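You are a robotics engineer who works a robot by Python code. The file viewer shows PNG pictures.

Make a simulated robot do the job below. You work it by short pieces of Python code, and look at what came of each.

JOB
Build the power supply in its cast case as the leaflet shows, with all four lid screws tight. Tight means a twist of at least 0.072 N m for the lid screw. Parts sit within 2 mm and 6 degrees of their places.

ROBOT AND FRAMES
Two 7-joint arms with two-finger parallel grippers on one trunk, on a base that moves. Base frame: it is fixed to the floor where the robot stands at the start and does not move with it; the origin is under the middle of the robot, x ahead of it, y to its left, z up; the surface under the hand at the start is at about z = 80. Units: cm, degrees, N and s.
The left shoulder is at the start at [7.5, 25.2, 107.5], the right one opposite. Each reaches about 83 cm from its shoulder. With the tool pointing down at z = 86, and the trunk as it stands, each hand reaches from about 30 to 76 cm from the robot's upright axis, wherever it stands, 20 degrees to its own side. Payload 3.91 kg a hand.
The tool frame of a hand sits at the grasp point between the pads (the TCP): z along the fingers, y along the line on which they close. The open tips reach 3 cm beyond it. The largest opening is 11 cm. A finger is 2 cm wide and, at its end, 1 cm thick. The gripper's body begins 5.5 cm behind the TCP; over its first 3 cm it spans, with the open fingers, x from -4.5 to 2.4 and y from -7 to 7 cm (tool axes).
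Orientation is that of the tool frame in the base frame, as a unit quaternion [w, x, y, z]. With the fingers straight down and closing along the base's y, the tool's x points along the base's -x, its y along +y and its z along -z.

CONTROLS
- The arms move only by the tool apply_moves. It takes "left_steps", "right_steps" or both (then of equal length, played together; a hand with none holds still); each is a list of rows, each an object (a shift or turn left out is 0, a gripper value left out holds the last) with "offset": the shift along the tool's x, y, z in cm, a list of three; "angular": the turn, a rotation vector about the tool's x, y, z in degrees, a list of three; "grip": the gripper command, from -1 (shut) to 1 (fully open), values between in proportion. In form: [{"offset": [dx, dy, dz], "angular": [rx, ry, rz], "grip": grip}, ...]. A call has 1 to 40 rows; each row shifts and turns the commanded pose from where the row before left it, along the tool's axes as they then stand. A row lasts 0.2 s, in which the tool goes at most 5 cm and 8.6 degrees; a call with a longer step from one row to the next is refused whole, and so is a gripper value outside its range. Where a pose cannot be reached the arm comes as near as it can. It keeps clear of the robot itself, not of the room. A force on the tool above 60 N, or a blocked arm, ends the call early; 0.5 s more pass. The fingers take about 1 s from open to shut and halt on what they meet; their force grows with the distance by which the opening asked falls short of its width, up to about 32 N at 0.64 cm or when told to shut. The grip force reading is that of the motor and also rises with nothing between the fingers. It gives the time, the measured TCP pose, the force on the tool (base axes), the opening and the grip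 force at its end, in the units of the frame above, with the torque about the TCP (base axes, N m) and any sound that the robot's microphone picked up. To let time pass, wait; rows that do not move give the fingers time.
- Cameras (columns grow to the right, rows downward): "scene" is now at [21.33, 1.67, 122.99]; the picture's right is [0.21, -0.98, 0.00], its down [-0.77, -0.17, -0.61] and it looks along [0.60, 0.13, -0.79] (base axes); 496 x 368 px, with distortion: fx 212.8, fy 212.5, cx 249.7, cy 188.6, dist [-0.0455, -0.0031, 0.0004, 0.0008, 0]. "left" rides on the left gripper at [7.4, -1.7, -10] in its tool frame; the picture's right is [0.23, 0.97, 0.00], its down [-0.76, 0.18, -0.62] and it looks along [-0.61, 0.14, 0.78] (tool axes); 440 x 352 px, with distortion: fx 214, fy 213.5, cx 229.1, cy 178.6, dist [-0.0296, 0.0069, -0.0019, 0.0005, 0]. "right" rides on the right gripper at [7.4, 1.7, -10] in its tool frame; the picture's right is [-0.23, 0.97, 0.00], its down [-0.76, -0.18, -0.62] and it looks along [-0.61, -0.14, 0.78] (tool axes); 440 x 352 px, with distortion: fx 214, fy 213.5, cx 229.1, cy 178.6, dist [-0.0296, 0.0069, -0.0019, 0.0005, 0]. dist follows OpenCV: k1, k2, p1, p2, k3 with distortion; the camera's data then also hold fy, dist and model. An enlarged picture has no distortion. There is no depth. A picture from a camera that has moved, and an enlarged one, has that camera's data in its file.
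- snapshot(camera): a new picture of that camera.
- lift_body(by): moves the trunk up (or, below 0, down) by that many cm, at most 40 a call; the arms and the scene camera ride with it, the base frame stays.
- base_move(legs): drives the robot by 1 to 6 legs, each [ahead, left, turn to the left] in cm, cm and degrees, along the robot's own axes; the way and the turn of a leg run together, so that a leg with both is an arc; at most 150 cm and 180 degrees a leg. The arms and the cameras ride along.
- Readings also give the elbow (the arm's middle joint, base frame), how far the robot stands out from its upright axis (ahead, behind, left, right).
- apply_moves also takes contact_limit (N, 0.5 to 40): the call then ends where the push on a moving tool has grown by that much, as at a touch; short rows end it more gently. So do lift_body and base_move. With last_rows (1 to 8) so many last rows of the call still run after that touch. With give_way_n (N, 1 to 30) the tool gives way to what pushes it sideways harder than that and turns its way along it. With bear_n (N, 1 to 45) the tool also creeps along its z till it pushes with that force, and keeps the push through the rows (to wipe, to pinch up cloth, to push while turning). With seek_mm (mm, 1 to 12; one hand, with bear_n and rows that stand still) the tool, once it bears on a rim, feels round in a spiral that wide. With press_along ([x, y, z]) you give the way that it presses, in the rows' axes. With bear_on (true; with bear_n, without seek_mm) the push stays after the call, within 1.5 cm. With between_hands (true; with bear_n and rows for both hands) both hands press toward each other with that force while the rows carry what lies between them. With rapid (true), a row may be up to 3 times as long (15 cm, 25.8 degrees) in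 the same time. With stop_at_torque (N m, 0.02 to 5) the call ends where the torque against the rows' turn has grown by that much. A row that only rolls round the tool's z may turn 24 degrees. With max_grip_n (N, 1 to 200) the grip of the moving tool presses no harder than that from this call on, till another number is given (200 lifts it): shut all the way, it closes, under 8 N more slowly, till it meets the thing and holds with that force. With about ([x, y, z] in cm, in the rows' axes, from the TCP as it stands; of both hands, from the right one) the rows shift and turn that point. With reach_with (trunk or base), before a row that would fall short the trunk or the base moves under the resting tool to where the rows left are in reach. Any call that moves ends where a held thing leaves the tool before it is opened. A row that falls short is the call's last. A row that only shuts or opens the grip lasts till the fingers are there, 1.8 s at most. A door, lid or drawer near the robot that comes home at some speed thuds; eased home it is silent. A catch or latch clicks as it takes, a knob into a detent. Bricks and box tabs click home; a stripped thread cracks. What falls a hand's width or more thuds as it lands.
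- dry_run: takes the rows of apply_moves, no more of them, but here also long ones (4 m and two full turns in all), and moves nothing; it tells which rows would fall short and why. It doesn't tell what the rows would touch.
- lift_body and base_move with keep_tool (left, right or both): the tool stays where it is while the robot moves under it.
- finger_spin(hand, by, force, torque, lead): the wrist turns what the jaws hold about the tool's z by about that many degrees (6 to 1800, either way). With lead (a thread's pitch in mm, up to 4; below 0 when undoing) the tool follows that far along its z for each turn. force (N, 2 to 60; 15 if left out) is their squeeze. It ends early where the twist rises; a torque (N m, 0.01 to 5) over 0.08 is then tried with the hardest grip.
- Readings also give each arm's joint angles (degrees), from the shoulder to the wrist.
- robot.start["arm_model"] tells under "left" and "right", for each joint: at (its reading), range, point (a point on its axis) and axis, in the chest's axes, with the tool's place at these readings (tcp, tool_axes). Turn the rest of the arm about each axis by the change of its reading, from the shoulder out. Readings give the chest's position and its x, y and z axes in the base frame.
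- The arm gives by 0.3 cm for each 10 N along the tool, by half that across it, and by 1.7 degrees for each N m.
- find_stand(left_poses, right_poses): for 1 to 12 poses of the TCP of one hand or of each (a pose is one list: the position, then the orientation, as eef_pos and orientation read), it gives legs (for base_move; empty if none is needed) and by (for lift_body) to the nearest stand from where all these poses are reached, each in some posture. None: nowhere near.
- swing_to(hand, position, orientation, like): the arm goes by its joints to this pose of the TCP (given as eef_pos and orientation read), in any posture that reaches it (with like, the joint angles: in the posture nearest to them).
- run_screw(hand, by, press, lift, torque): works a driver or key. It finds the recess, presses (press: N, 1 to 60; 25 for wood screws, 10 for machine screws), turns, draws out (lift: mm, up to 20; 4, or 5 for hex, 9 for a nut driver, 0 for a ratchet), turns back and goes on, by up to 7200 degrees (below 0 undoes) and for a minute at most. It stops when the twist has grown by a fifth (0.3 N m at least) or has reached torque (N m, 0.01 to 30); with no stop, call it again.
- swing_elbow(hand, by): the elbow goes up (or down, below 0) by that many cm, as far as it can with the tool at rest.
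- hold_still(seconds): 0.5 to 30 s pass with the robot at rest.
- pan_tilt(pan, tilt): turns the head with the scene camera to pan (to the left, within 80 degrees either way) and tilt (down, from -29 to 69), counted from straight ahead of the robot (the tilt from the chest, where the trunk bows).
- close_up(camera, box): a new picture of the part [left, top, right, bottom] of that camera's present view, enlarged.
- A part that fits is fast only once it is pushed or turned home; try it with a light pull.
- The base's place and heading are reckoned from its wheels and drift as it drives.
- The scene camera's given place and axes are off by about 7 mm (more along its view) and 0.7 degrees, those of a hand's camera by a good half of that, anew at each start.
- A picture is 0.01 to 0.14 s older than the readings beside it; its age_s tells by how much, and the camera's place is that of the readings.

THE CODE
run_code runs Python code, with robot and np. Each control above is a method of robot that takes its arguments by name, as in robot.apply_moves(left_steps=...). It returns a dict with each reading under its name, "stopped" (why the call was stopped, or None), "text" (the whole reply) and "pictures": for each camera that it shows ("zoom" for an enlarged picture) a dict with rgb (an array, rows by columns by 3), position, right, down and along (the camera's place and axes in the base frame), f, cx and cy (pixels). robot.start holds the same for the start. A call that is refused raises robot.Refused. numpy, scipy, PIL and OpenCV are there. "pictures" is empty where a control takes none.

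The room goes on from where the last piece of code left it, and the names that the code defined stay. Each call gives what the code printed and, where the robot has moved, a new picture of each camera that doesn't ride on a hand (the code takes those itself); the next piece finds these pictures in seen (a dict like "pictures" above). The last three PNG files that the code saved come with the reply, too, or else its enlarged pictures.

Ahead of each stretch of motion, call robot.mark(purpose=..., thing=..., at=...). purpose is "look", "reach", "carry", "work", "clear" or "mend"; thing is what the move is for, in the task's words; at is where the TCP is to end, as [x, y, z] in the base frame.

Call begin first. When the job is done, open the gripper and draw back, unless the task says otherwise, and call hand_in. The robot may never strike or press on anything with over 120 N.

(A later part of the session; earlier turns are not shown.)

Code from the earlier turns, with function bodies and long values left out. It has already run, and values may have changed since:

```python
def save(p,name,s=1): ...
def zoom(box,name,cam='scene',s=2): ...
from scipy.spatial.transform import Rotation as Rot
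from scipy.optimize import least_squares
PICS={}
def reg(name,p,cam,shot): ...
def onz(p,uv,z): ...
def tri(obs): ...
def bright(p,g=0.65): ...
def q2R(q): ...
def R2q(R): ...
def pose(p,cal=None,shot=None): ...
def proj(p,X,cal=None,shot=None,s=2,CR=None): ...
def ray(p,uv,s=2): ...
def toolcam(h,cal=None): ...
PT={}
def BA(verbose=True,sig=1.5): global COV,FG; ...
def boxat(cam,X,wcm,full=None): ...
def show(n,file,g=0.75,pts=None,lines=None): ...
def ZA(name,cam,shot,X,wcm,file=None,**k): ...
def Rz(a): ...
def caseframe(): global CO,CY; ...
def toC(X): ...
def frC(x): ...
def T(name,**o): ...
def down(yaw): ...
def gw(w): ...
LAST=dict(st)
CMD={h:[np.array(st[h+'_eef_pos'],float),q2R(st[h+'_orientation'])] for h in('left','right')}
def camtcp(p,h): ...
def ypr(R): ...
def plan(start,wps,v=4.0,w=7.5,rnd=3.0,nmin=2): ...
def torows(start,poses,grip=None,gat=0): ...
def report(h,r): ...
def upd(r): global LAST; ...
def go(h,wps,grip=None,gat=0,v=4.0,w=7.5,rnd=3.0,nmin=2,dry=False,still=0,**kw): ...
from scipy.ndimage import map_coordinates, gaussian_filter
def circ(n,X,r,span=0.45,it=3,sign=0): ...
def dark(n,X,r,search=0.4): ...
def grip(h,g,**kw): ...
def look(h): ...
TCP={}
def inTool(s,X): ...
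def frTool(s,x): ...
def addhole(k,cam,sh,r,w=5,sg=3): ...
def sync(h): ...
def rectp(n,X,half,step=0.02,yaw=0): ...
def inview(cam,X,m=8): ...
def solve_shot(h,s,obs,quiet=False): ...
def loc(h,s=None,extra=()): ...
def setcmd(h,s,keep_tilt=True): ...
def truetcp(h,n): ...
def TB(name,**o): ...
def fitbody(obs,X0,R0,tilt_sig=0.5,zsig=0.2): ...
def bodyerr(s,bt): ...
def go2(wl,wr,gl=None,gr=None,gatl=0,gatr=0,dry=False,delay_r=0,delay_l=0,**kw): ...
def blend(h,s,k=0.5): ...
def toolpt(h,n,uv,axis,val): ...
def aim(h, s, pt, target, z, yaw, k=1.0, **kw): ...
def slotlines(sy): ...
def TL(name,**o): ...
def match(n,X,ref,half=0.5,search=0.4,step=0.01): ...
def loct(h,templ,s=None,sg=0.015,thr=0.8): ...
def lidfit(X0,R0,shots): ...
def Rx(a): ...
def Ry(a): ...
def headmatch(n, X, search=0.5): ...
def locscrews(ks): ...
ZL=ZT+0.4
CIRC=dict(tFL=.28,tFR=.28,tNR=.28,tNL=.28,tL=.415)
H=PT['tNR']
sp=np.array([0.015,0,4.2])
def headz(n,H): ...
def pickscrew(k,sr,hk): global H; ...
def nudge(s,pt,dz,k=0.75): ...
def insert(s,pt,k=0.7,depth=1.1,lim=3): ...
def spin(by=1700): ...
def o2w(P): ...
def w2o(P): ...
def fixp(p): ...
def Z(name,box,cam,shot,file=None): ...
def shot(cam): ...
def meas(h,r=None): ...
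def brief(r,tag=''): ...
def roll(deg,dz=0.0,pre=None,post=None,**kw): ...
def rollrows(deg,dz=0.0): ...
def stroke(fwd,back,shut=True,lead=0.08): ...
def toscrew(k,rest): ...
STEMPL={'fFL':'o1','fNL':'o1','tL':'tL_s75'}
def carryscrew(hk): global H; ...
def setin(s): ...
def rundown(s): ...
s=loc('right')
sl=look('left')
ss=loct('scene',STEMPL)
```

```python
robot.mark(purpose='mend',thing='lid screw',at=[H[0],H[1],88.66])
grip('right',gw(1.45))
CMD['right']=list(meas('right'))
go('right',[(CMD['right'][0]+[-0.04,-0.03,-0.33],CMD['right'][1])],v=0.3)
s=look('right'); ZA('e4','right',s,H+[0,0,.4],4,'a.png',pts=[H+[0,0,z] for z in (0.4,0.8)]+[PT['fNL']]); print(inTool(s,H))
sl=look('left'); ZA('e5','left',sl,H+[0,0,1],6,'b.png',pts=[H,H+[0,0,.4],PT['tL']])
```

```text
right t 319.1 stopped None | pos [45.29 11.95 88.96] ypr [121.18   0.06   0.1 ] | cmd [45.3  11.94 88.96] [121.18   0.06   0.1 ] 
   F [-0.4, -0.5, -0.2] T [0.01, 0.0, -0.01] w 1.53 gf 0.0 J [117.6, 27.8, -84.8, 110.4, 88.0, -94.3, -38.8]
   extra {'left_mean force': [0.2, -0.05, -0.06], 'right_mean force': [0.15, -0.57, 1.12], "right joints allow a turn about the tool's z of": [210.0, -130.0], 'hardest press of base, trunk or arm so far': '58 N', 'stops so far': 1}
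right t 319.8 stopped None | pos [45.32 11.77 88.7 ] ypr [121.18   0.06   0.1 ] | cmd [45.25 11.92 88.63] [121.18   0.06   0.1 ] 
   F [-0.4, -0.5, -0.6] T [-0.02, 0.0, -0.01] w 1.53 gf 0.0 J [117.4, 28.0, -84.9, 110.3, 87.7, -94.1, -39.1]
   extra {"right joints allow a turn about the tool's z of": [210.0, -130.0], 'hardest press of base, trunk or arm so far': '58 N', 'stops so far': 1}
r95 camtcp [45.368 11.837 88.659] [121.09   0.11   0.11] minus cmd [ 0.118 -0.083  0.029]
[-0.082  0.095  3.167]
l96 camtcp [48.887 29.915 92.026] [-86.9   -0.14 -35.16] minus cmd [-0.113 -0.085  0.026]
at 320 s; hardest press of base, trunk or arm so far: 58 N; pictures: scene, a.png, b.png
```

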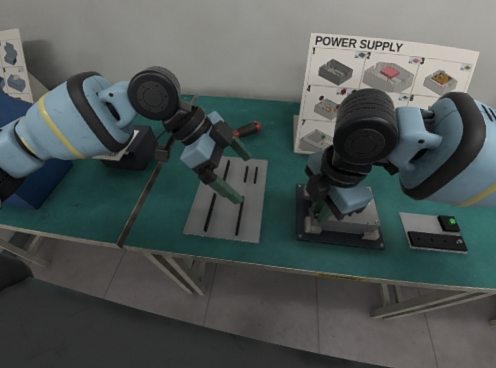

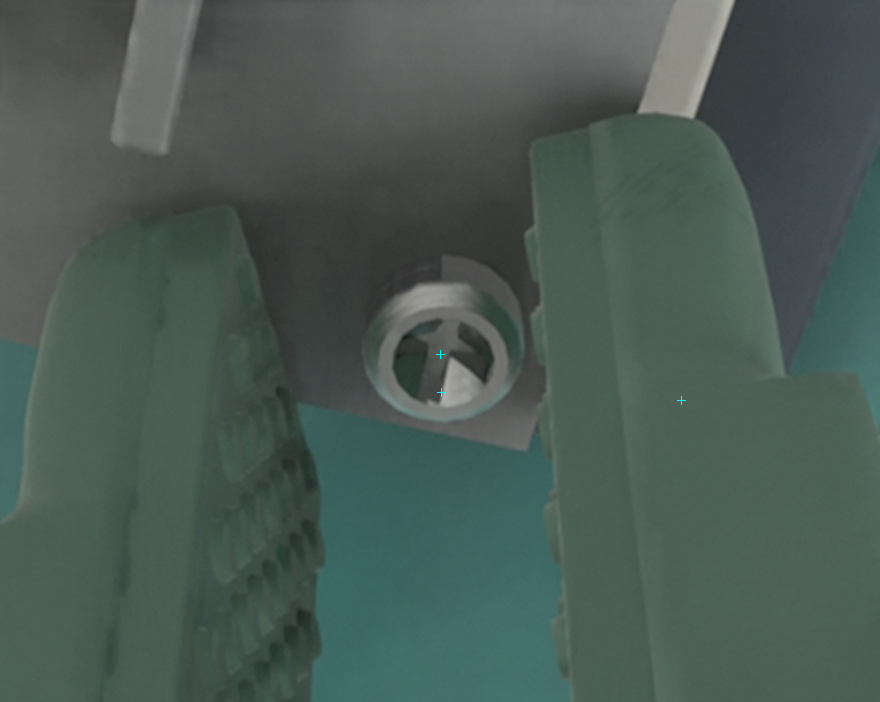

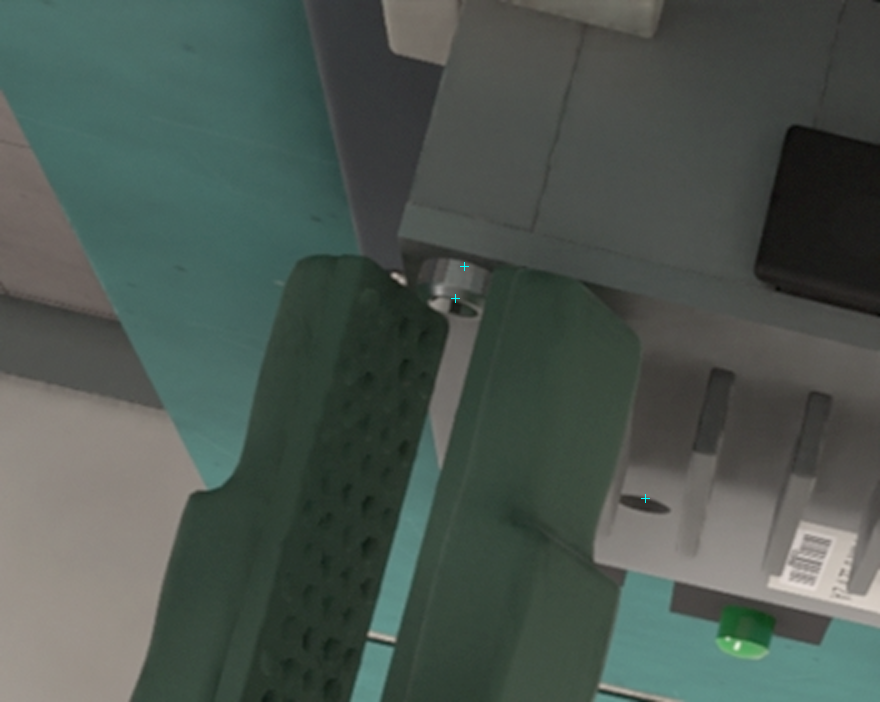

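```python
robot.mark(purpose='work',thing='lid screw',at=[H[0],H[1],88.64])
stroke(195,0,lead=0.05)
s=loc('right'); print(inTool(s,H)); ZA('e4','right',s,H+[0,0,.4],4,'c.png',pts=[H+[0,0,z] for z in (0.4,0.8)]); headz('e4',H)
blend('right',s,0.5)
sr=toscrew('s4',[])
S=PT['s4']; blend('right',sr,0.6)
go('right',[([S[0],S[1],84.42],down(3.8))],v=0.4)
sr=locscrews(['s4']); print(inTool(sr,S)); show('s4_'+sr,'b.png',pts=[S,frTool(sr,[0,0,2.65])])
ZA('led1','right',sr,PT['led'],6,'a.png')
```

```text
stroke t 323.0 None [-0.11 -0.07  3.12] [-73.7   0.    0.3] F [-1.0, 0.3, 0.0] Tz 0.03 w 1.46 J [114.2, 27.7, -81.4, 110.7, 85.9, -96.9, 156.0] elbow [38.04, -18.12, 103.67] [20.0, -320.0]
r97 camtcp [45.229 11.81  88.61 ] [-73.79   0.11   0.31] minus cmd [-0.021 -0.11   0.007]
 used ['fNL_r97']
 shot r97 [-0.015 -0.035 -0.017  0.019 -0.008 -0.   ] res [-0.  -0.1]
 true TCP [45.21  11.851 88.599] [-73.8    0.11   0.33] minus cmd [-0.04  -0.069 -0.004]
[-0.014  0.032  3.107]
 head top over lid [0.318 0.037 1.809] 69 4.4
right t 326.5 stopped None | pos [ 47.47 -20.47  85.29] ypr [3.9 0.  0. ] | cmd [ 47.217 -20.588  85.15 ] [3.8 0.  0. ] 
   F [-0.3, -0.5, 0.3] T [0.01, 0.01, 0.02] w 2.02 gf 0.0 J [108.0, 71.4, -79.5, 106.9, 85.3, -89.1, 31.2]
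   extra {"right joints allow a turn about the tool's z of": [140.0, -200.0], 'hardest press of base, trunk or arm so far': '58 N', 'stops so far': 1}
r98 camtcp [ 47.456 -20.546  85.268] [ 3.8   0.05 -0.04] minus cmd [0.24  0.041 0.118]
s4 [0.2  0.02 0.  ] 177.79062 8.284728
 shot r98 [-0.046 -0.152 -0.022  0.055 -0.019 -0.003] res [-0.  -0.1]
 true TCP [ 47.308 -20.573  85.183] [ 3.79 -0.   -0.05] minus cmd [0.092 0.015 0.033]
[ 0.092 -0.006  3.425]
right t 327.6 stopped None | pos [ 47.27 -20.72  84.48] ypr [3.9 0.  0. ] | cmd [ 47.217 -20.588  84.42 ] [3.8 0.  0. ] 
   F [-0.5, -0.1, -0.4] T [0.01, 0.0, 0.0] w 2.02 gf 0.1 J [107.1, 71.6, -79.8, 107.1, 84.7, -88.0, 31.2]
   extra {"right joints allow a turn about the tool's z of": [140.0, -200.0], 'hardest press of base, trunk or arm so far': '58 N', 'stops so far': 1}
r99 camtcp [ 47.235 -20.664  84.505] [3.78 0.04 0.05] minus cmd [ 0.018 -0.076  0.085]
s4 [ 0.17 -0.02  0.  ] 183.97443 9.006074
[0.015 0.075 2.747]
at 328 s; hardest press of base, trunk or arm so far: 58 N; pictures: scene, c.png, b.png, a.png
```

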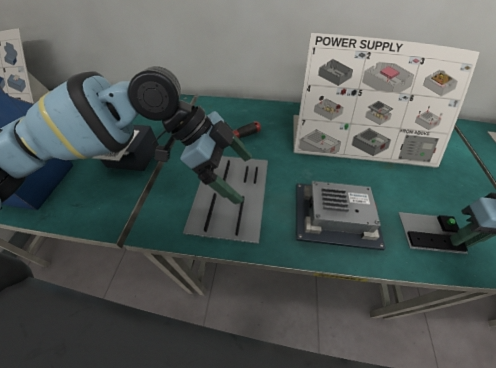

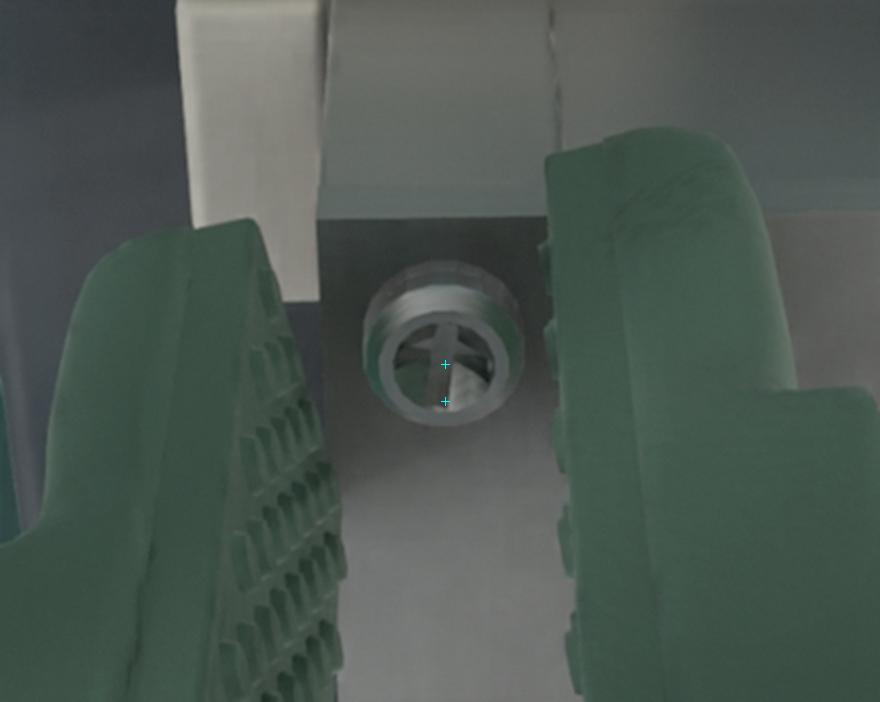

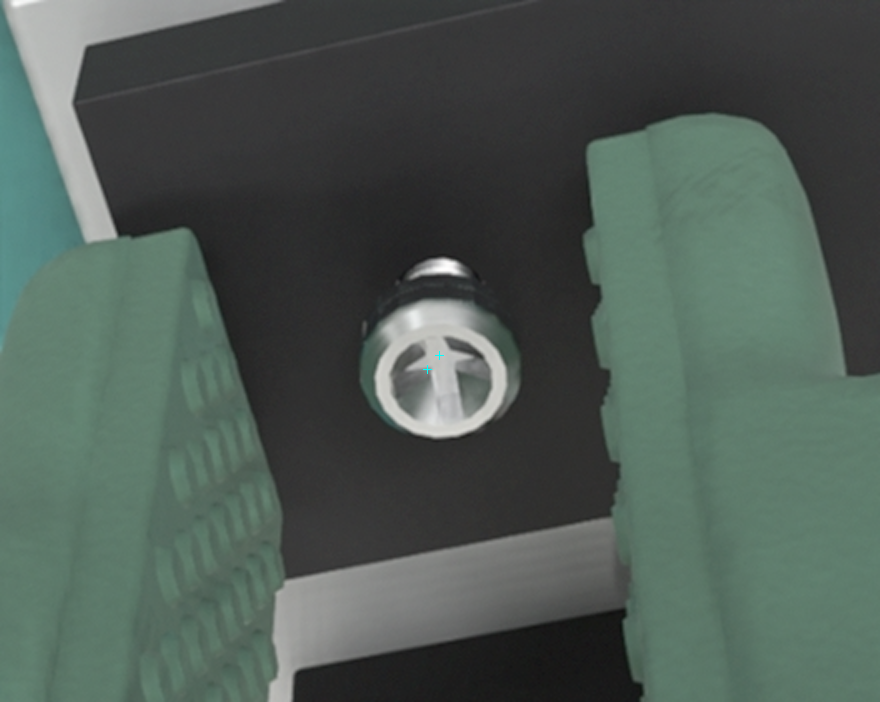

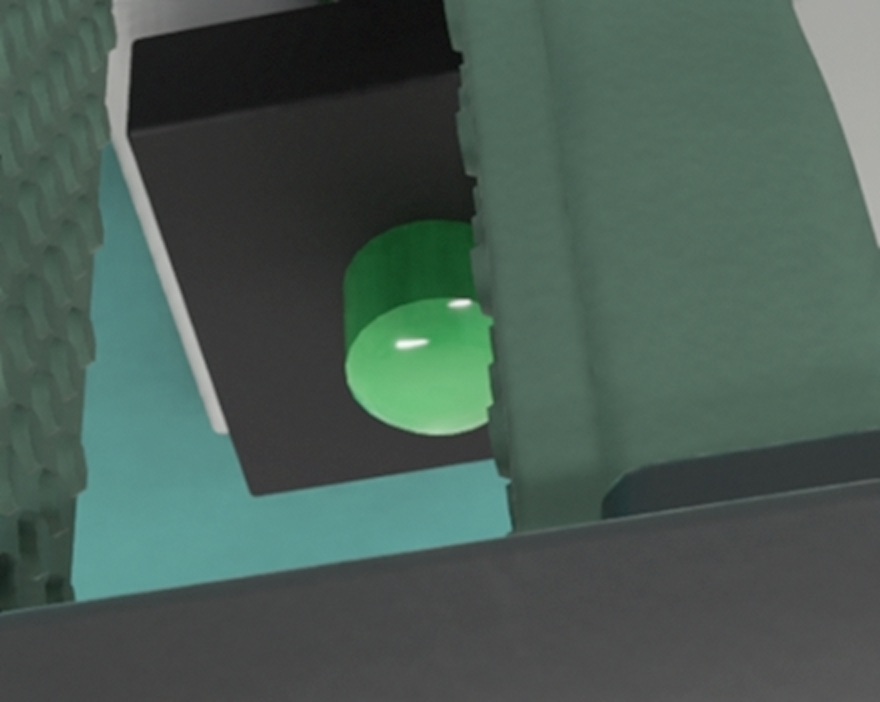

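```python
go('right',[(CMD['right'][0]+[0.04,0.06,0],CMD['right'][1])],v=0.3,grip=-1,max_grip_n=15)
s=carryscrew('tFR')
```

```text
right t 329.0 stopped None | pos [ 47.14 -20.54  84.55] ypr [3.9 0.  0. ] | cmd [ 47.257 -20.528  84.42 ] [3.8 0.  0. ] 
   F [-0.5, 1.0, -0.7] T [-0.03, 0.0, 0.03] w 0.81 gf 17.9 J [107.0, 71.5, -79.7, 107.2, 84.7, -88.0, 31.4]
   extra {"right joints allow a turn about the tool's z of": [140.0, -200.0], 'hardest press of base, trunk or arm so far': '58 N', 'stops so far': 1}
right t 329.3 stopped None | pos [ 47.14 -20.54  84.55] ypr [3.9 0.  0. ] | cmd [ 47.257 -20.528  84.42 ] [3.8 0.  0. ] 
   F [0.0, -0.4, 0.2] T [0.0, 0.02, -0.01] w 0.81 gf 17.9 J [107.0, 71.6, -79.7, 107.2, 84.7, -88.0, 31.4]
   extra {'left_mean force': [-0.02, -0.34, 0.52], 'right_mean force': [-0.38, -0.16, -0.2], "right joints allow a turn about the tool's z of": [140.0, -200.0], 'hardest press of base, trunk or arm so far': '58 N', 'stops so far': 1}
right t 331.9 stopped None | pos [54.59  0.51 90.29] ypr [3.9 0.  0. ] | cmd [54.687  0.477 90.3  ] [3.8 0.  0. ] 
   F [0.1, -0.2, 0.1] T [-0.02, 0.01, -0.01] w 0.81 gf 18.3 J [115.4, 37.8, -78.7, 95.3, 85.9, -98.0, 52.9]
   extra {"right joints allow a turn about the tool's z of": [120.0, -220.0], 'hardest press of base, trunk or arm so far': '58 N', 'stops so far': 1}
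r100 camtcp [54.533  0.591 90.232] [3.73 0.1  0.05] minus cmd [-0.154  0.115 -0.068]
 used ['tFR_r100', 'tL_r100']
 shot r100 [-0.078  0.061  0.099 -0.041 -0.007 -0.042] res [ 0.2 -0.  -0.2  0.1]
 true TCP [54.636  0.493 90.198] [3.76 0.14 0.01] minus cmd [-0.051  0.017 -0.102]
err [-0.056  0.017  0.506]
 used ['fFL_s101', 'fNL_s101', 'tL_s101']
 shot s101 [ 0.007 -0.003 -0.071  0.008 -0.008 -0.009] res [-0.3 -0.1  0.1 -0.1  0.3  0.2]
l102 camtcp [48.886 29.915 92.025] [-86.91  -0.15 -35.16] minus cmd [-0.114 -0.085  0.025]
at 332 s; hardest press of base, trunk or arm so far: 58 N; pictures: scene, a.png, c.png, b.png
```

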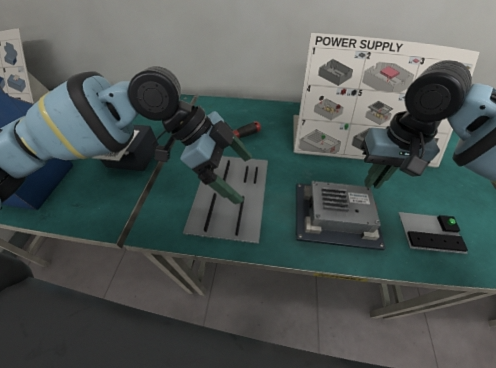

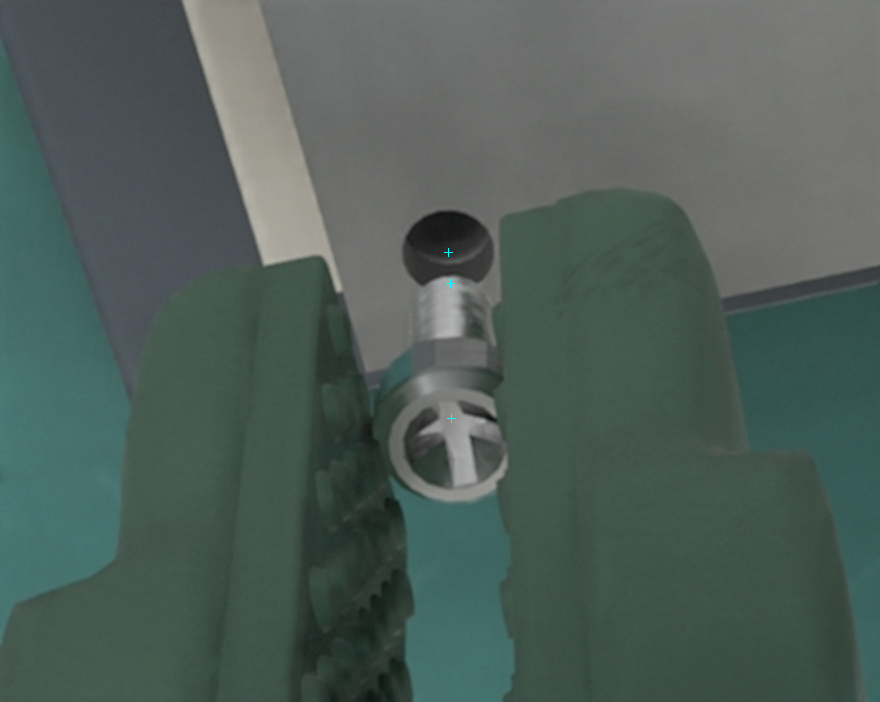

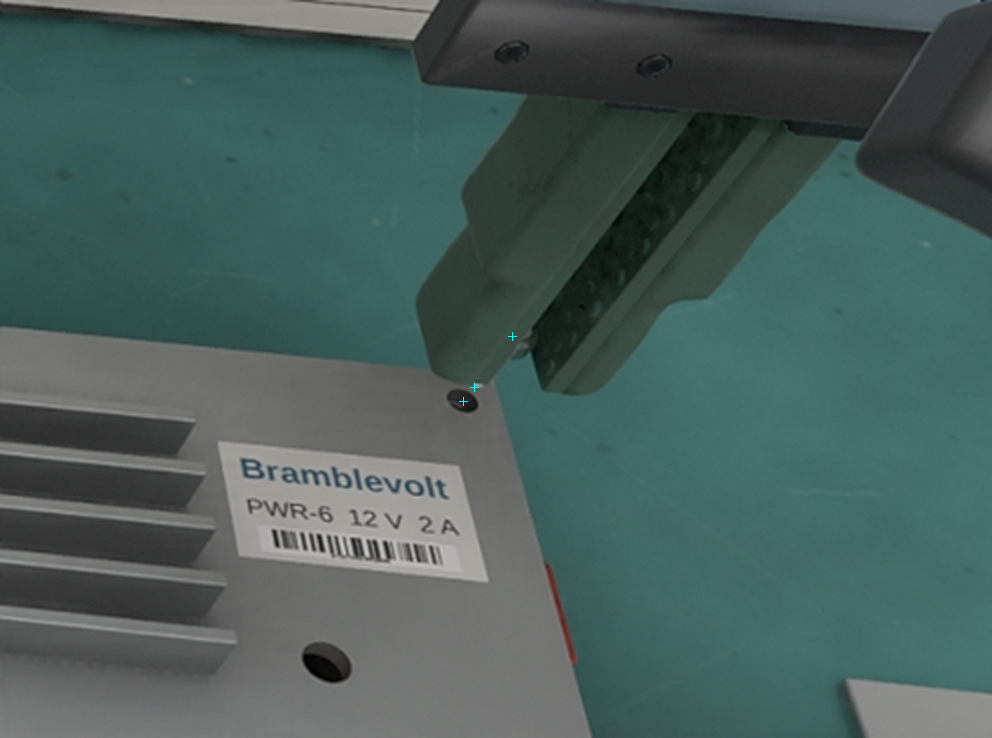

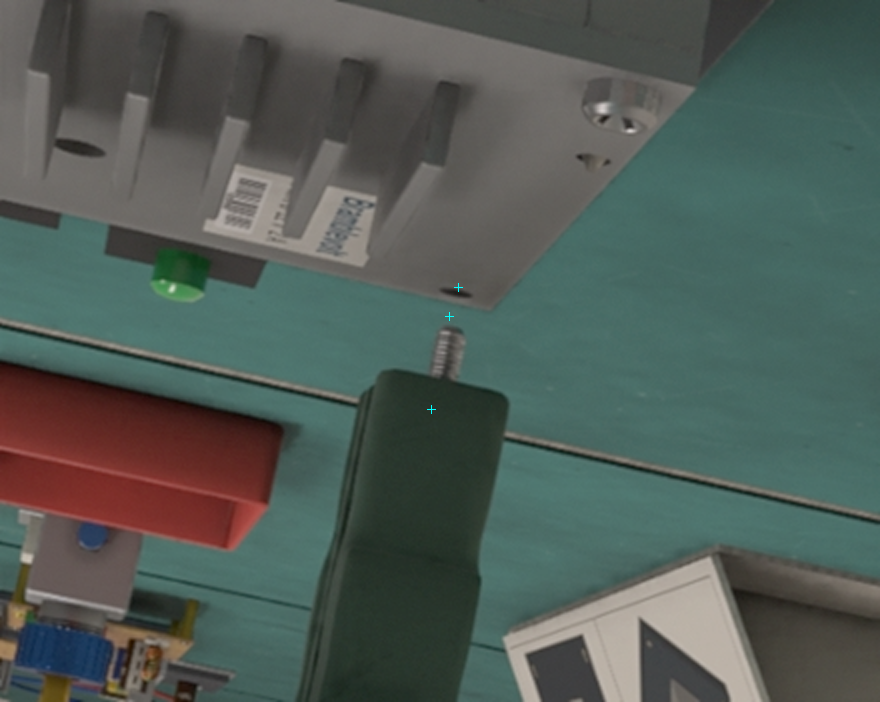

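```python
sl=PICS['e5']['shot']
solve_shot('left',sl,[('e5',np.array([456,292]),PT['tFR'],.012),('e5',np.array([80,148]),PT['tL'],.012)])
X=T('tip',e4=(451,308),e5=(452,330)); sp4=inTool(s,X)+[0,0,0.03]; print(sp4, toolpt('right','e4',(453,445),2,2.58))
PICS['ref_FR']=PICS['e4']
CIRC.pop('tFR'); 
ZA('lab','right',s,frC([1.2,-3,ZL]),8); PT['lab']=frC([0.3,-4.2,ZL]); TEMPL={'lab':'lab','fFR':'zc','fNL':'zc','fNR':'zc','fFL':'ref_fFL'}
s,e=nudge(s,sp4,0.3,k=0.7)
if np.linalg.norm(e[:2])>0.095: s,e=nudge(s,sp4,0.15,k=0.75)
if np.linalg.norm(e[:2])<=0.095: s,e=insert(s,sp4)
ZA('e4','right',s,frTool(s,[0,0,3.6]),4,'a.png',pts=[frTool(s,[0,0,2.65]),H])
sl=look('left'); ZA('e5','left',sl,H+[0,0,1],6,'b.png')
```

```text
shot l102 [-0.015 -0.064 -0.167  0.031  0.057  0.01 ] res [ 0.7  0.3 -0.7 -0.3]
 true TCP [48.835 30.087 92.002] [-86.86  -0.11 -35.12] minus cmd [-0.165  0.087  0.002]
tip [54.734  0.484 86.121] case [ 4.379 -5.982 86.121] [0.001, 0.001]
[-0.088 -0.016  4.107] [-0.133 -0.022  2.58 ]
right t 332.7 stopped None | pos [54.58  0.38 90.07] ypr [3.9 0.  0. ] | cmd [54.603  0.488 89.899] [3.76 0.14 0.01] 
   F [0.8, -1.0, -0.5] T [0.03, 0.0, -0.03] w 0.81 gf 18.4 J [115.2, 37.9, -78.7, 95.4, 85.8, -97.9, 52.7]
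   extra {"right joints allow a turn about the tool's z of": [120.0, -220.0], 'hardest press of base, trunk or arm so far': '58 N', 'stops so far': 1}
r103 camtcp [54.606  0.387 90.077] [ 3.79  0.05 -0.01] minus cmd [ 0.003 -0.102  0.179]
 used ['tL_r103', 'lab_r103']
 shot r103 [ 0.01   0.021  0.031 -0.015  0.01  -0.008] res [-0.2  0.   0.3  0. ]
 true TCP [54.646  0.393 90.068] [ 3.8   0.07 -0.01] minus cmd [ 0.044 -0.096  0.169]
err [ 0.053 -0.095  0.469]
right t 333.8 stopped None | pos [54.51  0.6  89.75] ypr [3.9 0.  0. ] | cmd [54.607  0.464 89.749] [ 3.8   0.07 -0.01] 
   F [0.0, -0.3, 0.4] T [-0.01, 0.0, -0.03] w 0.81 gf 17.7 J [114.8, 38.0, -78.8, 95.7, 85.5, -97.6, 53.0]
   extra {"right joints allow a turn about the tool's z of": [120.0, -220.0], 'hardest press of base, trunk or arm so far': '58 N', 'stops so far': 1}
r104 camtcp [54.415  0.519 89.654] [ 3.87  0.09 -0.06] minus cmd [-0.192  0.055 -0.095]
 used ['tL_r104', 'lab_r104']
 shot r104 [ 0.006  0.09   0.033 -0.036  0.     0.004] res [ 0.  -0.  -0.   0.1]
 true TCP [54.512  0.509 89.688] [ 3.87  0.13 -0.06] minus cmd [-0.094  0.045 -0.061]
err [-0.077  0.018  0.09 ]
right t 336.4 stopped stopped in row 11 (right hand): the force on the tool changed by as much as was asked; the commanded pose now lies on the row's line, as far along as the tool got | pos [54.65  0.55 88.85] ypr [3.9 0.  0. ] | cmd [54.566  0.497 88.499] [ 3.87  0.13 -0.06] 
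   F [-0.1, -0.6, 0.3] T [0.04, -0.01, 0.05] w 0.81 gf 18.0 J [113.9, 38.0, -79.0, 95.6, 84.7, -96.8, 52.7]
   extra {"right joints allow a turn about the tool's z of": [120.0, -220.0], 'hardest press of base, trunk or arm so far': '58 N', 'stops so far': 1, 'stopped in row 11 (right hand)': "the force on the tool changed by as much as was asked; the commanded pose now lies on the row's line, as far along as the tool got"}
r105 camtcp [54.59   0.569 88.821] [3.85 0.01 0.01] minus cmd [-0.06   0.019 -0.029]
 used ['tL_r105', 'lab_r105']
 shot r105 [-0.104 -0.001  0.029 -0.003 -0.039 -0.007] res [ 0.1  0.1 -0.2 -0.2]
 true TCP [54.59   0.454 88.798] [ 3.83  0.01 -0.03] minus cmd [-0.06  -0.096 -0.052]
err [-0.008 -0.035 -0.801]
l106 camtcp [48.887 29.925 92.026] [-86.9   -0.15 -35.16] minus cmd [-0.113 -0.075  0.026]
at 336 s; hardest press of base, trunk or arm so far: 58 N; pictures: scene, a.png, b.png
```

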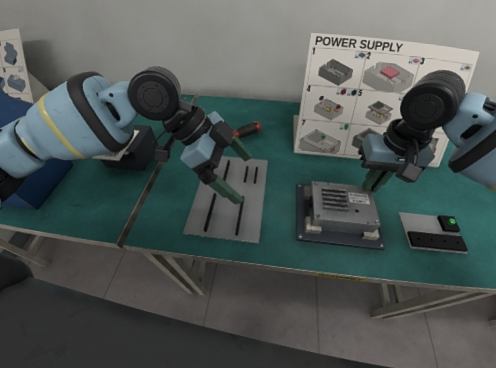

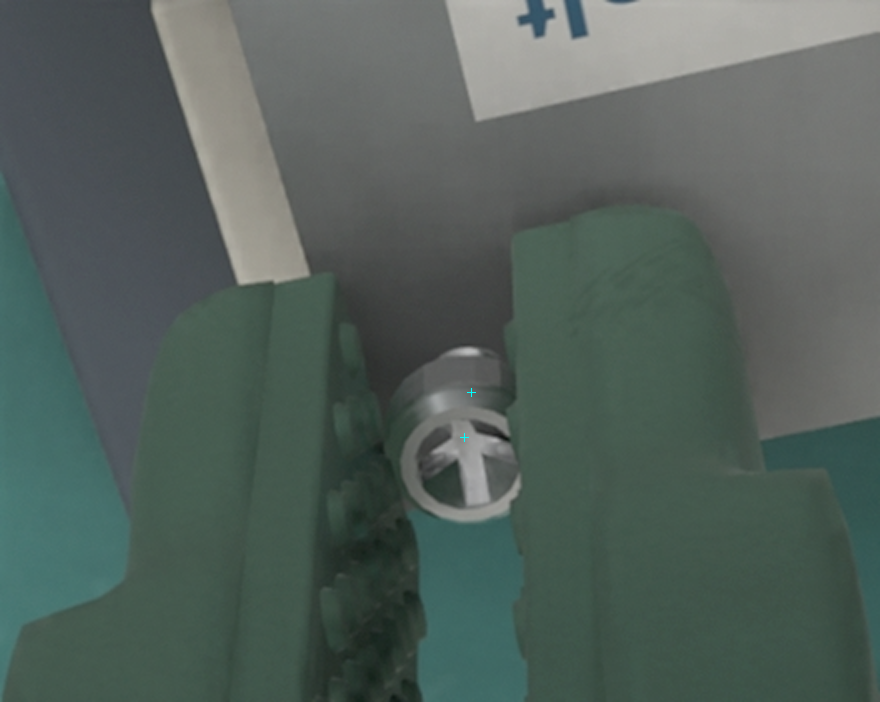

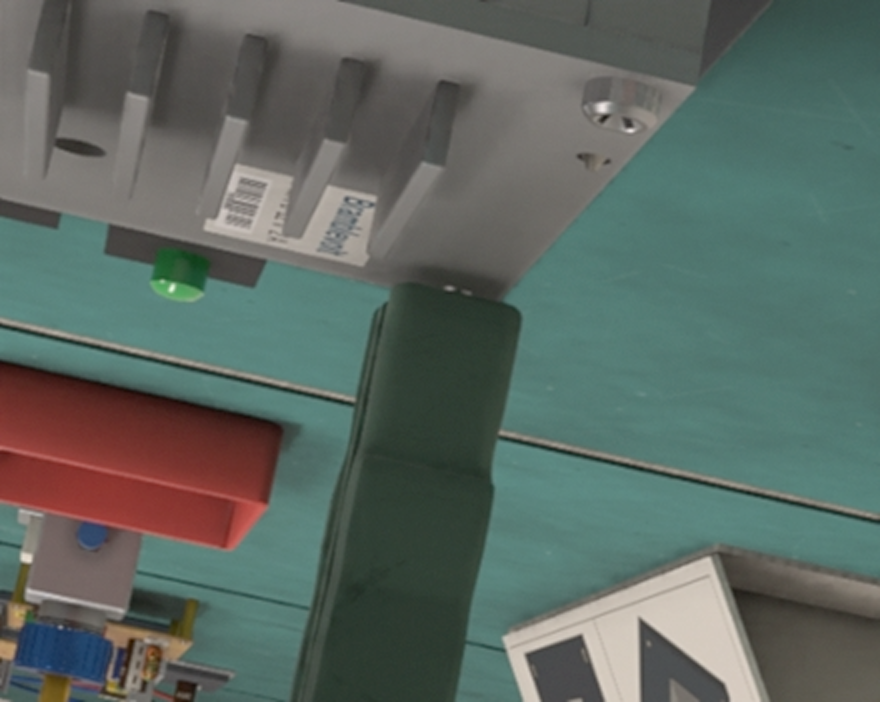

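```python
def stroke2(fwd,back,d1,d2,shut=True):
    p,R=CMD['right']; rows=[{'grip':-1}] if shut else []
    for j,(deg,d) in enumerate(((fwd,d1),(-back,d2))):
        if deg:
            n=int(np.ceil(abs(deg)/23.9+1)); k=np.ones(n); k[0]=k[-1]=0.5; k/=k.sum()
            for a in k:
                rows.append({'angular':[0,0,float(deg*a)],'offset':(R.T@(np.array(d)*a)).tolist()}); R=R@Rz(deg*a)
            p=p+d
        if j==0: rows.append({'grip':gw(1.45)})
    r=upd(robot.apply_moves(right_steps=rows,max_grip_n=18)); CMD['right']=[p,R]; brief(r,'stroke')
    if r['stopped']: CMD['right']=list(meas('right'))
    assert not r['stopped'] and r['right_joint angles'][1]>0 and np.linalg.norm(r['right_ft_force'])<5
    s=look('right'); return (TCP[s][0]+meas('right')[0])/2-H
CMD['right']=[TCP[s][0].copy(),TCP[s][1].copy()]
robot.mark(purpose='work',thing='lid screw',at=[H[0],H[1],88.64])
m=stroke2(100,300,[0,0,0],[0.09,0.02,0],shut=False); est=0.5*3.31+0.5*m[2]; done=100
for f,b in [(300,300)]*4+[(300,215),(215,0)]:
    done+=f; want=3.42-0.28*done/1815
    dz=float(np.clip(want-est,-0.12,0.0))
    m=stroke2(f,b,[0,0,dz],[0,0,0]); est=0.5*(est+dz)+0.5*m[2]; print('  want',round(want,2),'est',round(est,2),m)
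s=loc('right'); print(inTool(s,H))
ZA('e4','right',s,H+[0,0,.4],4,'a.png',pts=[H+[0,0,z] for z in (0.4,0.8)])
sl=look('left'); ZA('e5','left',sl,frC([0,0,86]),14,'b.png')
```

```text
stroke t 341.2 None [0.04 0.14 3.39] [-156.     0.1   -0.3] F [-0.1, 1.0, 0.4] Tz -0.02 w 1.43 J [117.1, 38.0, -83.2, 95.2, 86.7, -94.5, -147.2] elbow [35.38, -23.36, 105.92] [320.0, -20.0]
r107 camtcp [54.64   0.472 88.806] [-156.04    0.01   -0.26] minus cmd [-0.04  -0.002  0.008]
stroke t 348.1 None [0.04 0.07 3.35] [-156.1   -0.1   -0.1] F [0.3, -0.3, 0.6] Tz 0.0 w 1.5 J [116.9, 38.0, -83.0, 95.0, 86.7, -94.6, -147.4] elbow [35.34, -23.31, 105.56] [320.0, -20.0]
r108 camtcp [54.749  0.554 88.756] [-156.06   -0.17   -0.15] minus cmd [ 0.069  0.08  -0.043]
  want 3.36 est 3.32 [0.052 0.075 3.306]
stroke t 355.1 None [0.07 0.09 3.16] [-156.1   -0.1   -0.1] F [0.1, -0.1, 0.2] Tz 0.02 w 1.51 J [116.6, 37.9, -82.8, 94.9, 86.5, -94.7, -147.5] elbow [35.41, -23.14, 105.59] [320.0, -20.0]
r109 camtcp [54.829  0.542 88.793] [-156.07   -0.22   -0.17] minus cmd [0.149 0.067 0.001]
  want 3.31 est 3.27 [0.108 0.079 3.23 ]
stroke t 362.3 None [-0.02  0.1   3.39] [-156.2    0.    -0.1] F [-0.3, -0.1, 0.1] Tz -0.03 w 1.51 J [116.8, 38.1, -83.3, 95.1, 86.7, -94.2, -147.3] elbow [35.25, -23.26, 105.77] [320.0, -20.0]
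r110 camtcp [54.692  0.637 88.714] [-156.17   -0.02   -0.05] minus cmd [ 0.012  0.162 -0.073]
  want 3.27 est 3.29 [-0.006  0.132  3.305]
stroke t 369.4 None [-0.01  0.04  3.21] [-156.2   -0.1   -0.1] F [-0.5, 0.3, -0.1] Tz 0.02 w 1.44 J [116.7, 38.1, -83.3, 95.0, 86.7, -94.2, -147.2] elbow [35.27, -23.11, 105.71] [320.0, -20.0]
r111 camtcp [54.743  0.473 88.724] [-156.3    -0.17   -0.11] minus cmd [ 0.063 -0.001  0.003]
  want 3.22 est 3.22 [0.025 0.02  3.22 ]
stroke t 375.7 None [-0.04  0.08  3.21] [119.2   0.1  -0.1] F [0.7, 0.5, -0.3] Tz 0.04 w 1.5 J [116.2, 38.0, -82.2, 95.2, 86.1, -95.0, -62.5] elbow [35.41, -23.39, 105.52] [230.0, -110.0]
r112 camtcp [54.791  0.588 88.743] [119.2    0.03  -0.13] minus cmd [0.111 0.114 0.069]
  want 3.17 est 3.2 [0.034 0.097 3.23 ]
stroke t 378.6 None [-0.01  0.08  3.17] [-96.5   0.1  -0.1] F [-0.8, -0.2, -0.8] Tz 0.02 w 1.45 J [111.1, 37.2, -75.3, 95.1, 82.3, -99.1, 152.6] elbow [35.15, -23.02, 103.13] [20.0, -320.0]
r113 camtcp [54.86   0.566 88.64 ] [-96.49   0.11  -0.2 ] minus cmd [0.18  0.091 0.027]
  want 3.14 est 3.15 [0.083 0.086 3.158]
r114 camtcp [54.86   0.566 88.64 ] [-96.49   0.11  -0.2 ] minus cmd [0.18  0.091 0.027]
 used ['tL_r114', 'lab_r114']
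 shot r114 [-0.021  0.056  0.039 -0.023  0.003 -0.027] res [ 0.1  0.2 -0.2 -0.3]
 true TCP [54.816  0.505 88.647] [-96.47   0.09  -0.21] minus cmd [0.136 0.03  0.034]
[-0.031 -0.131  3.155]
l115 camtcp [48.879 29.915 92.037] [-86.9   -0.14 -35.16] minus cmd [-0.121 -0.085  0.037]
at 379 s; hardest press of base, trunk or arm so far: 58 N; pictures: scene, a.png, b.png
```

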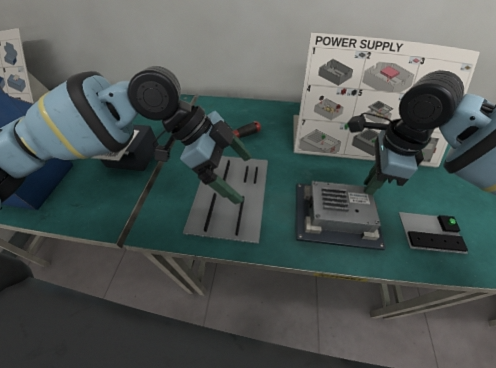

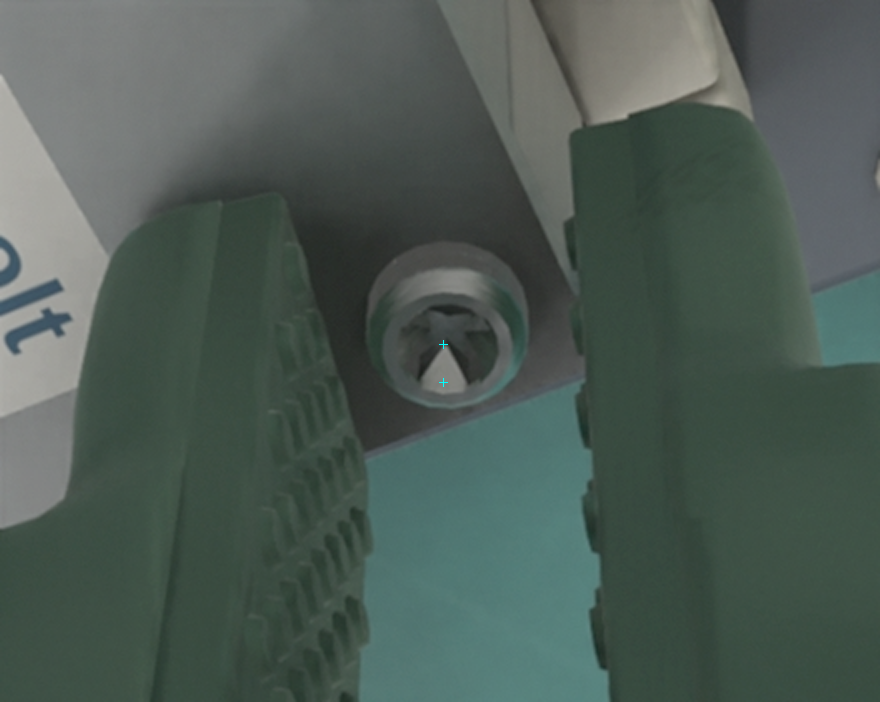

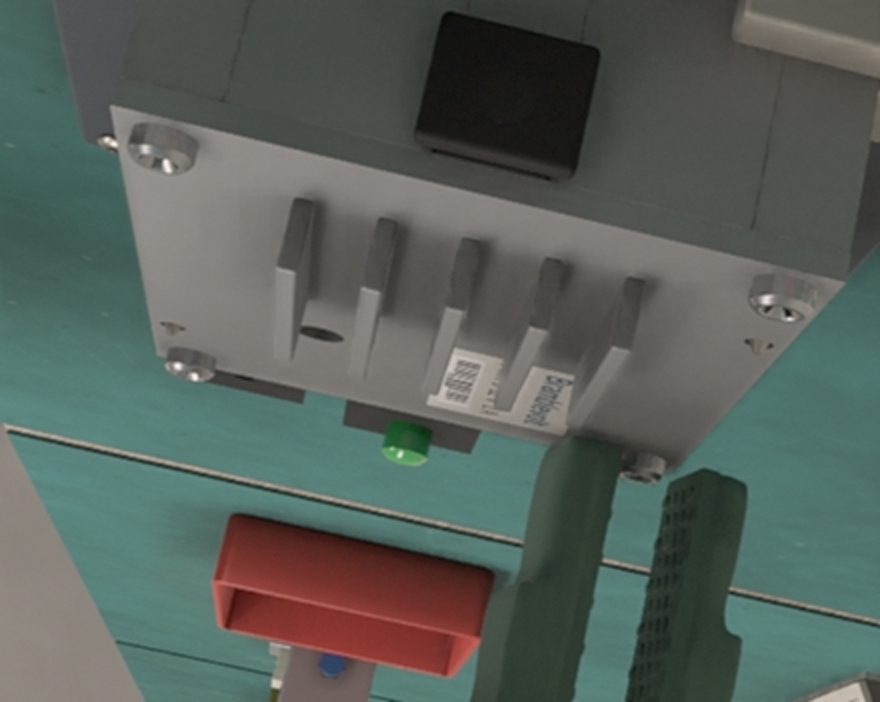

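```python
blend('right',s,0.5)
def raydist(n,uv,P0,a):
    C,d=ray(PICS[n],uv); m=np.cross(a,d); m/=np.linalg.norm(m); dist=(C-P0)@m
    t=np.linalg.lstsq(np.array([a,-d]).T,C-P0,rcond=None)[0]; return t[0],dist
def silh(n,P0,a,ss_,rmax=2.4):
    p=PICS[n]; im=gaussian_filter(p['rgb'].astype(float),(.6,.6,0)); g=(im[...,1]-im[...,0])/(im[...,1]+im[...,0]+1); C,_=pose(p); out=[]
    for s_ in ss_:
        X=P0+a*s_; m=np.cross(a,X-C); m/=np.linalg.norm(m); rr=np.linspace(-rmax,rmax,241); uv=proj(p,X+rr[:,None]*m,s=1)
        v=map_coordinates(g,[uv[:,1],uv[:,0]],order=1)<0.16; i=np.where(v)[0]
        out.append((s_,(rr[i[0]]+rr[i[-1]])/2,(rr[i[-1]]-rr[i[0]])/2) if len(i) else (s_,np.nan,np.nan))
    return np.array(out)
D0=np.array([65.1,45.6,80.38]); Da=np.array([77.9,29.4,81.65])-D0; Da/=np.linalg.norm(Da)
ss_=np.arange(1,21.1,1.0)
print(np.hstack([silh('ld',D0,Da,ss_),silh('zd',D0,Da,ss_)[:,1:],silh('o3',D0,Da,ss_)[:,1:]]))
AM=robot.start['arm_model']
def fk(h,J):
    m=AM[h]; P=np.array(m['tcp'],float); R=np.array(m['tool_axes']).T; E=np.array(m['point'][3],float)
    for i in range(6,-1,-1):
        ax=np.array(m['axis'][i]); Q=Rot.from_rotvec(ax/np.linalg.norm(ax)*np.radians(J[i]-m['at'][i])).as_matrix(); p=np.array(m['point'][i])
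        P=p+Q@(P-p); R=Q@R
        if i<3: E=p+Q@(E-p)
    Cp=np.array(LAST['chest position']); CR=np.array(LAST['chest axes']).T
    return Cp+CR@P,CR@R,Cp+CR@E
for h in('left','right'): P,R,E=fk(h,LAST[h+'_joint angles']); print(P,ypr(R),E,LAST[h+'_eef_pos'],ypr(meas(h)[1]))
```

```text
[[ 1.   -0.03  0.27  0.02  0.22  0.    2.4 ]
 [ 2.    0.07  0.25  0.12  0.22  0.    2.4 ]
 [ 3.    0.04  0.26  0.11  0.23  0.    2.4 ]
 [ 4.    0.04  0.26  0.11  0.23  0.    2.4 ]
 [ 5.    0.03  0.27  0.11  0.23  0.    2.4 ]
 [ 6.    0.04  0.26  0.1   0.24  0.    2.4 ]
 [ 7.    0.03  0.27  0.1   0.24  0.    2.4 ]
 [ 8.    0.03  0.27  0.08  0.24  0.    2.4 ]
 [ 9.    0.02  0.28  0.08  0.24  0.    2.4 ]
 [10.    0.05  0.25  0.09  0.23  0.23  2.17]
 [11.   -0.05  1.43  0.01  1.41  0.69  1.71]
 [12.   -0.05  1.35  0.    1.32 -0.26  1.56]
 [13.   -0.05  1.33  0.04  1.26  0.03  1.29]
 [14.   -0.04  1.5   0.06  1.44  0.01  1.51]
 [15.   -0.04  1.64  0.03  1.57  0.    1.62]
 [16.   -0.04  1.64  0.04  1.58  0.01  1.59]
 [17.   -0.03  1.65  0.02  1.6   0.01  1.63]
 [18.   -0.05  1.67  0.06  1.58 -0.01  1.65]
 [19.   -0.08  1.74 -0.04  1.74 -0.04  1.74]
 [20.   -0.06  1.7  -0.03  1.65 -0.04  1.64]
 [21.     nan   nan   nan   nan   nan   nan]]
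[48.772 30.009 92.069] [-86.75    0.018 -35.01 ] [ 32.184  67.07  101.587] [48.69, 29.87, 92.16] [-86.763  -0.046 -35.052]
[54.708  0.633 88.653] [-96.512   0.105  -0.15 ] [ 35.255 -22.9   103.22 ] [54.66, 0.59, 88.66] [-96.485   0.076  -0.085]
at 379 s; hardest press of base, trunk or arm so far: 58 N; pictures: none, as the robot has not moved
```

```python
def fitaxis(views,D0,Da):
    obs=[]
    for n,ss_ in views:
        C,_=pose(PICS[n])
        for s_,off,r_ in silh(n,D0,Da,ss_):
            if r_<1.9:
                X=D0+Da*s_; m=np.cross(Da,X-C); m/=np.linalg.norm(m); obs.append((s_,m,off))
    c=np.cross([0,0,1],Da); c/=np.linalg.norm(c); u=np.cross(Da,c)
    f=least_squares(lambda x:[((x[0]+x[2]*s_/20)*c+(x[1]+x[3]*s_/20)*u)@m-off for s_,m,off in obs],np.zeros(4),loss='soft_l1',f_scale=0.02)
    x=f.x; a=Da+(x[2]*c+x[3]*u)/20; print(' axis fit',x,np.std(f.fun)); return D0+x[0]*c+x[1]*u,a/np.linalg.norm(a)
D0,Da=fitaxis([('ld',np.arange(2,20.1)),('zd',np.arange(2,20.1)),('o3',np.arange(13,20.1))],D0,Da); print(D0,Da,[ (D0+Da*s_)[2] for s_ in (11,15,19)])
def ik(h,P,R,J0,wj=0.01):
    lim=np.array(AM[h]['range'])
    def res(J):
        p,Q,E=fk(h,J); return np.concatenate([p-P,np.degrees(Rot.from_matrix(R.T@Q).as_rotvec())*0.5,wj*(J-J0)])
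    f=least_squares(res,np.clip(J0,lim[:,0]+.1,lim[:,1]-.1),bounds=(lim[:,0],lim[:,1])); return f.x,np.linalg.norm(f.fun[:6]),fk(h,f.x)[2]
def simpath(h,wps,J=None,start=None):
    J=np.array(LAST[h+'_joint angles']) if J is None else J; worst=0
    for P,R in plan(start or CMD[h],wps):
        J,e,E=ik(h,P,R,J); worst=max(worst,e)
    print(h,J.round(0),'err',round(worst,2),'elbow',E.round(0)); return J
def lframe(a,t=20):
    c=np.cross([0,0,1],a); c/=np.linalg.norm(c); u=np.cross(a,c); t=np.radians(t)
    z=-u*np.cos(t)+a*np.sin(t); return np.array([np.cross(c,z),c,z]).T
RL=lframe(Da); SG=13.0; PL=D0+Da*SG-RL[:,2]*2.1; print(PL,ypr(RL),[ (PL+RL@[x,0,3.05])[2] for x in (-1,1)])
JL=simpath('left',[(PL+[0,0,6],RL),(PL,RL)])
for phi in (45,60):
  for az in (-90,-110):
    a=Rz(az)@[np.cos(np.radians(phi)),0,np.sin(np.radians(phi))]; Gp=np.array([51,23,100.]); Q=lframe(a)
    print(phi,az)
    simpath('left',[(PL+[-2,0,8],RL),(Gp-Q[:,2]*2.1,Q)],JL,(PL,RL))
    QR=np.array([np.cross(-Q[:,1],-a),-Q[:,1],-a]).T; PR=Gp+a*5.2
    JR=simpath('right',[(CMD['right'][0]+[0,0,4],CMD['right'][1]),(PR+a*10-[0,0,5],Rx(20)@down(0)),(PR+a*7,QR),(PR,QR)])
    for k in ('tFL','tNR'): simpath('right',[(PT[k]+[0,0,19],down(90))],JR,(PR,QR))
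```

```text
axis fit [-0.144  0.269 -0.097 -0.105] 0.021922781877827684
[64.977 45.524 80.649] [ 0.615 -0.786  0.056] [np.float64(81.26666050503823), np.float64(81.49133707681338), np.float64(81.71601364858851)]
[72.464 35.953 83.309] [-51.966  13.918 -17.792] [np.float64(80.90021249185385), np.float64(80.11168866355932)]
left [111.  20. -79.  48.  87. -68. -26.] err 0.01 elbow [ 39.  54. 102.]
45 -90
left [ 98.  40. -57. 105. 113. -56. -37.] err 0.0 elbow [33. 65. 99.]
right [105.  24. -51.  99.  95. -82. -20.] err 0.0 elbow [ 38. -17. 101.]
right [ 125.   17.  -67.   82.   91. -114.  -24.] err 0.0 elbow [ 40. -12. 111.]
right [ 124.   41.  -64.  109.  101. -115.  -20.] err 0.0 elbow [ 34. -25. 110.]
45 -110
left [100.  31. -54.  88. 125. -77. -58.] err 0.0 elbow [36. 60. 98.]
right [107.  28. -56. 112.  81. -76.   8.] err 0.0 elbow [ 37. -19. 102.]
right [ 126.   17.  -69.   82.   92. -113.  -24.] err 0.0 elbow [ 40. -12. 111.]
right [ 124.   41.  -64.  109.  101. -115.  -20.] err 0.0 elbow [ 34. -25. 110.]
60 -90
left [ 86.  40. -49. 105. 121. -49. -50.] err 0.0 elbow [31. 65. 94.]
right [114.  18. -56.  93.  93. -93. -16.] err 0.0 elbow [ 40. -13. 105.]
right [ 125.   17.  -67.   82.   90. -114.  -24.] err 0.0 elbow [ 40. -12. 111.]
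right [ 124.   41.  -64.  109.  101. -115.  -20.] err 0.0 elbow [ 34. -25. 110.]
60 -110
left [ 91.  30. -48.  86. 133. -74. -65.] err 0.0 elbow [34. 60. 94.]
right [116.  20. -59. 102.  86. -90.   9.] err 0.0 elbow [ 39. -14. 106.]
right [ 126.   17.  -68.   82.   91. -113.  -24.] err 0.0 elbow [ 40. -12. 111.]
right [ 124.   41.  -64.  109.  101. -115.  -20.] err 0.0 elbow [ 34. -25. 110.]
at 379 s; hardest press of base, trunk or arm so far: 58 N; pictures: none, as the robot has not moved
```

```python
SG=12.4; DL=2.3; TT_=15
RL=lframe(Da,TT_); PL=D0+Da*SG-RL[:,2]*DL
ha=Rz(-90)@[np.cos(np.radians(48)),0,np.sin(np.radians(48))]; Gp=np.array([51,23,99.]); QL=lframe(ha,TT_)
QR=np.array([np.cross(-QL[:,1],-ha),-QL[:,1],-ha]).T; PRw=Gp+ha*(20.65-SG+3+3.0)
CMD['left']=list(meas('left'))
wl=[(PL-RL[:,2]*10,RL),(PL-RL[:,2]*4.2,RL)]
wr=[(CMD['right'][0]+[0,0,4],CMD['right'][1]),([52.5,6,101],Rx(20)@down(0)),(PRw,QR)]
go2(wl,wr,gl=gw(5),gr=gw(5.2),gatr=3,dry=True)
robot.mark(purpose='reach',thing='screwdriver',at=PL.tolist())
go2(wl,wr,gl=gw(5),gr=gw(5.2),gatr=3)
sl=look('left'); ZA('k1','left',sl,D0+Da*12,22,'a.png',lines=[[D0,D0+Da*20.65]])
ss=loct('scene',STEMPL); ZA('k2','scene',ss,D0+Da*11,22,'b.png',lines=[[D0,D0+Da*20.65]])
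ZA('k3','scene',ss,frC([0,0,85.5]),18,'c.png')
```

```text
10 29 every row is in reach
left t 384.8 stopped None | pos [71.39 37.57 87.36] ypr [-52.16  11.   -14.32] | cmd [71.353 37.373 87.519] [-51.97  11.04 -14.11] 
   F [-0.1, 0.1, 0.2] T [0.02, 0.0, 0.03] w 5.0 gf 0.0 J [114.4, 21.4, -78.2, 51.4, 86.3, -76.2, -23.6]
   extra {"left joints allow a turn about the tool's z of": [140.0, -190.0], "right joints allow a turn about the tool's z of": [200.0, -150.0], 'hardest press of base, trunk or arm so far': '58 N', 'stops so far': 1}
right t 384.8 stopped None | pos [ 51.    13.45 109.6 ] ypr [90.05  0.05 38.33] | cmd [ 51.     13.465 109.59 ] [90.   -0.   38.34] 
   F [0.1, -0.1, 0.0] T [-0.02, 0.0, -0.01] w 5.26 gf 0.1 J [113.0, 29.9, -48.8, 97.3, 103.8, -88.6, -21.0]
   extra {"left joints allow a turn about the tool's z of": [140.0, -190.0], "right joints allow a turn about the tool's z of": [200.0, -150.0], 'hardest press of base, trunk or arm so far': '58 N', 'stops so far': 1}
l116 camtcp [71.388 37.587 87.238] [-52.1   11.16 -14.31] minus cmd [ 0.036  0.213 -0.281]
 used ['fFL_s117', 'fNL_s117', 'tL_s117']
 shot s117 [ 0.01  -0.041 -0.093 -0.028 -0.011  0.014] res [-0.7  0.4 -0.1 -0.8  0.9  0.3]
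at 385 s; hardest press of base, trunk or arm so far: 58 N; pictures: scene, a.png, b.png, c.png
```

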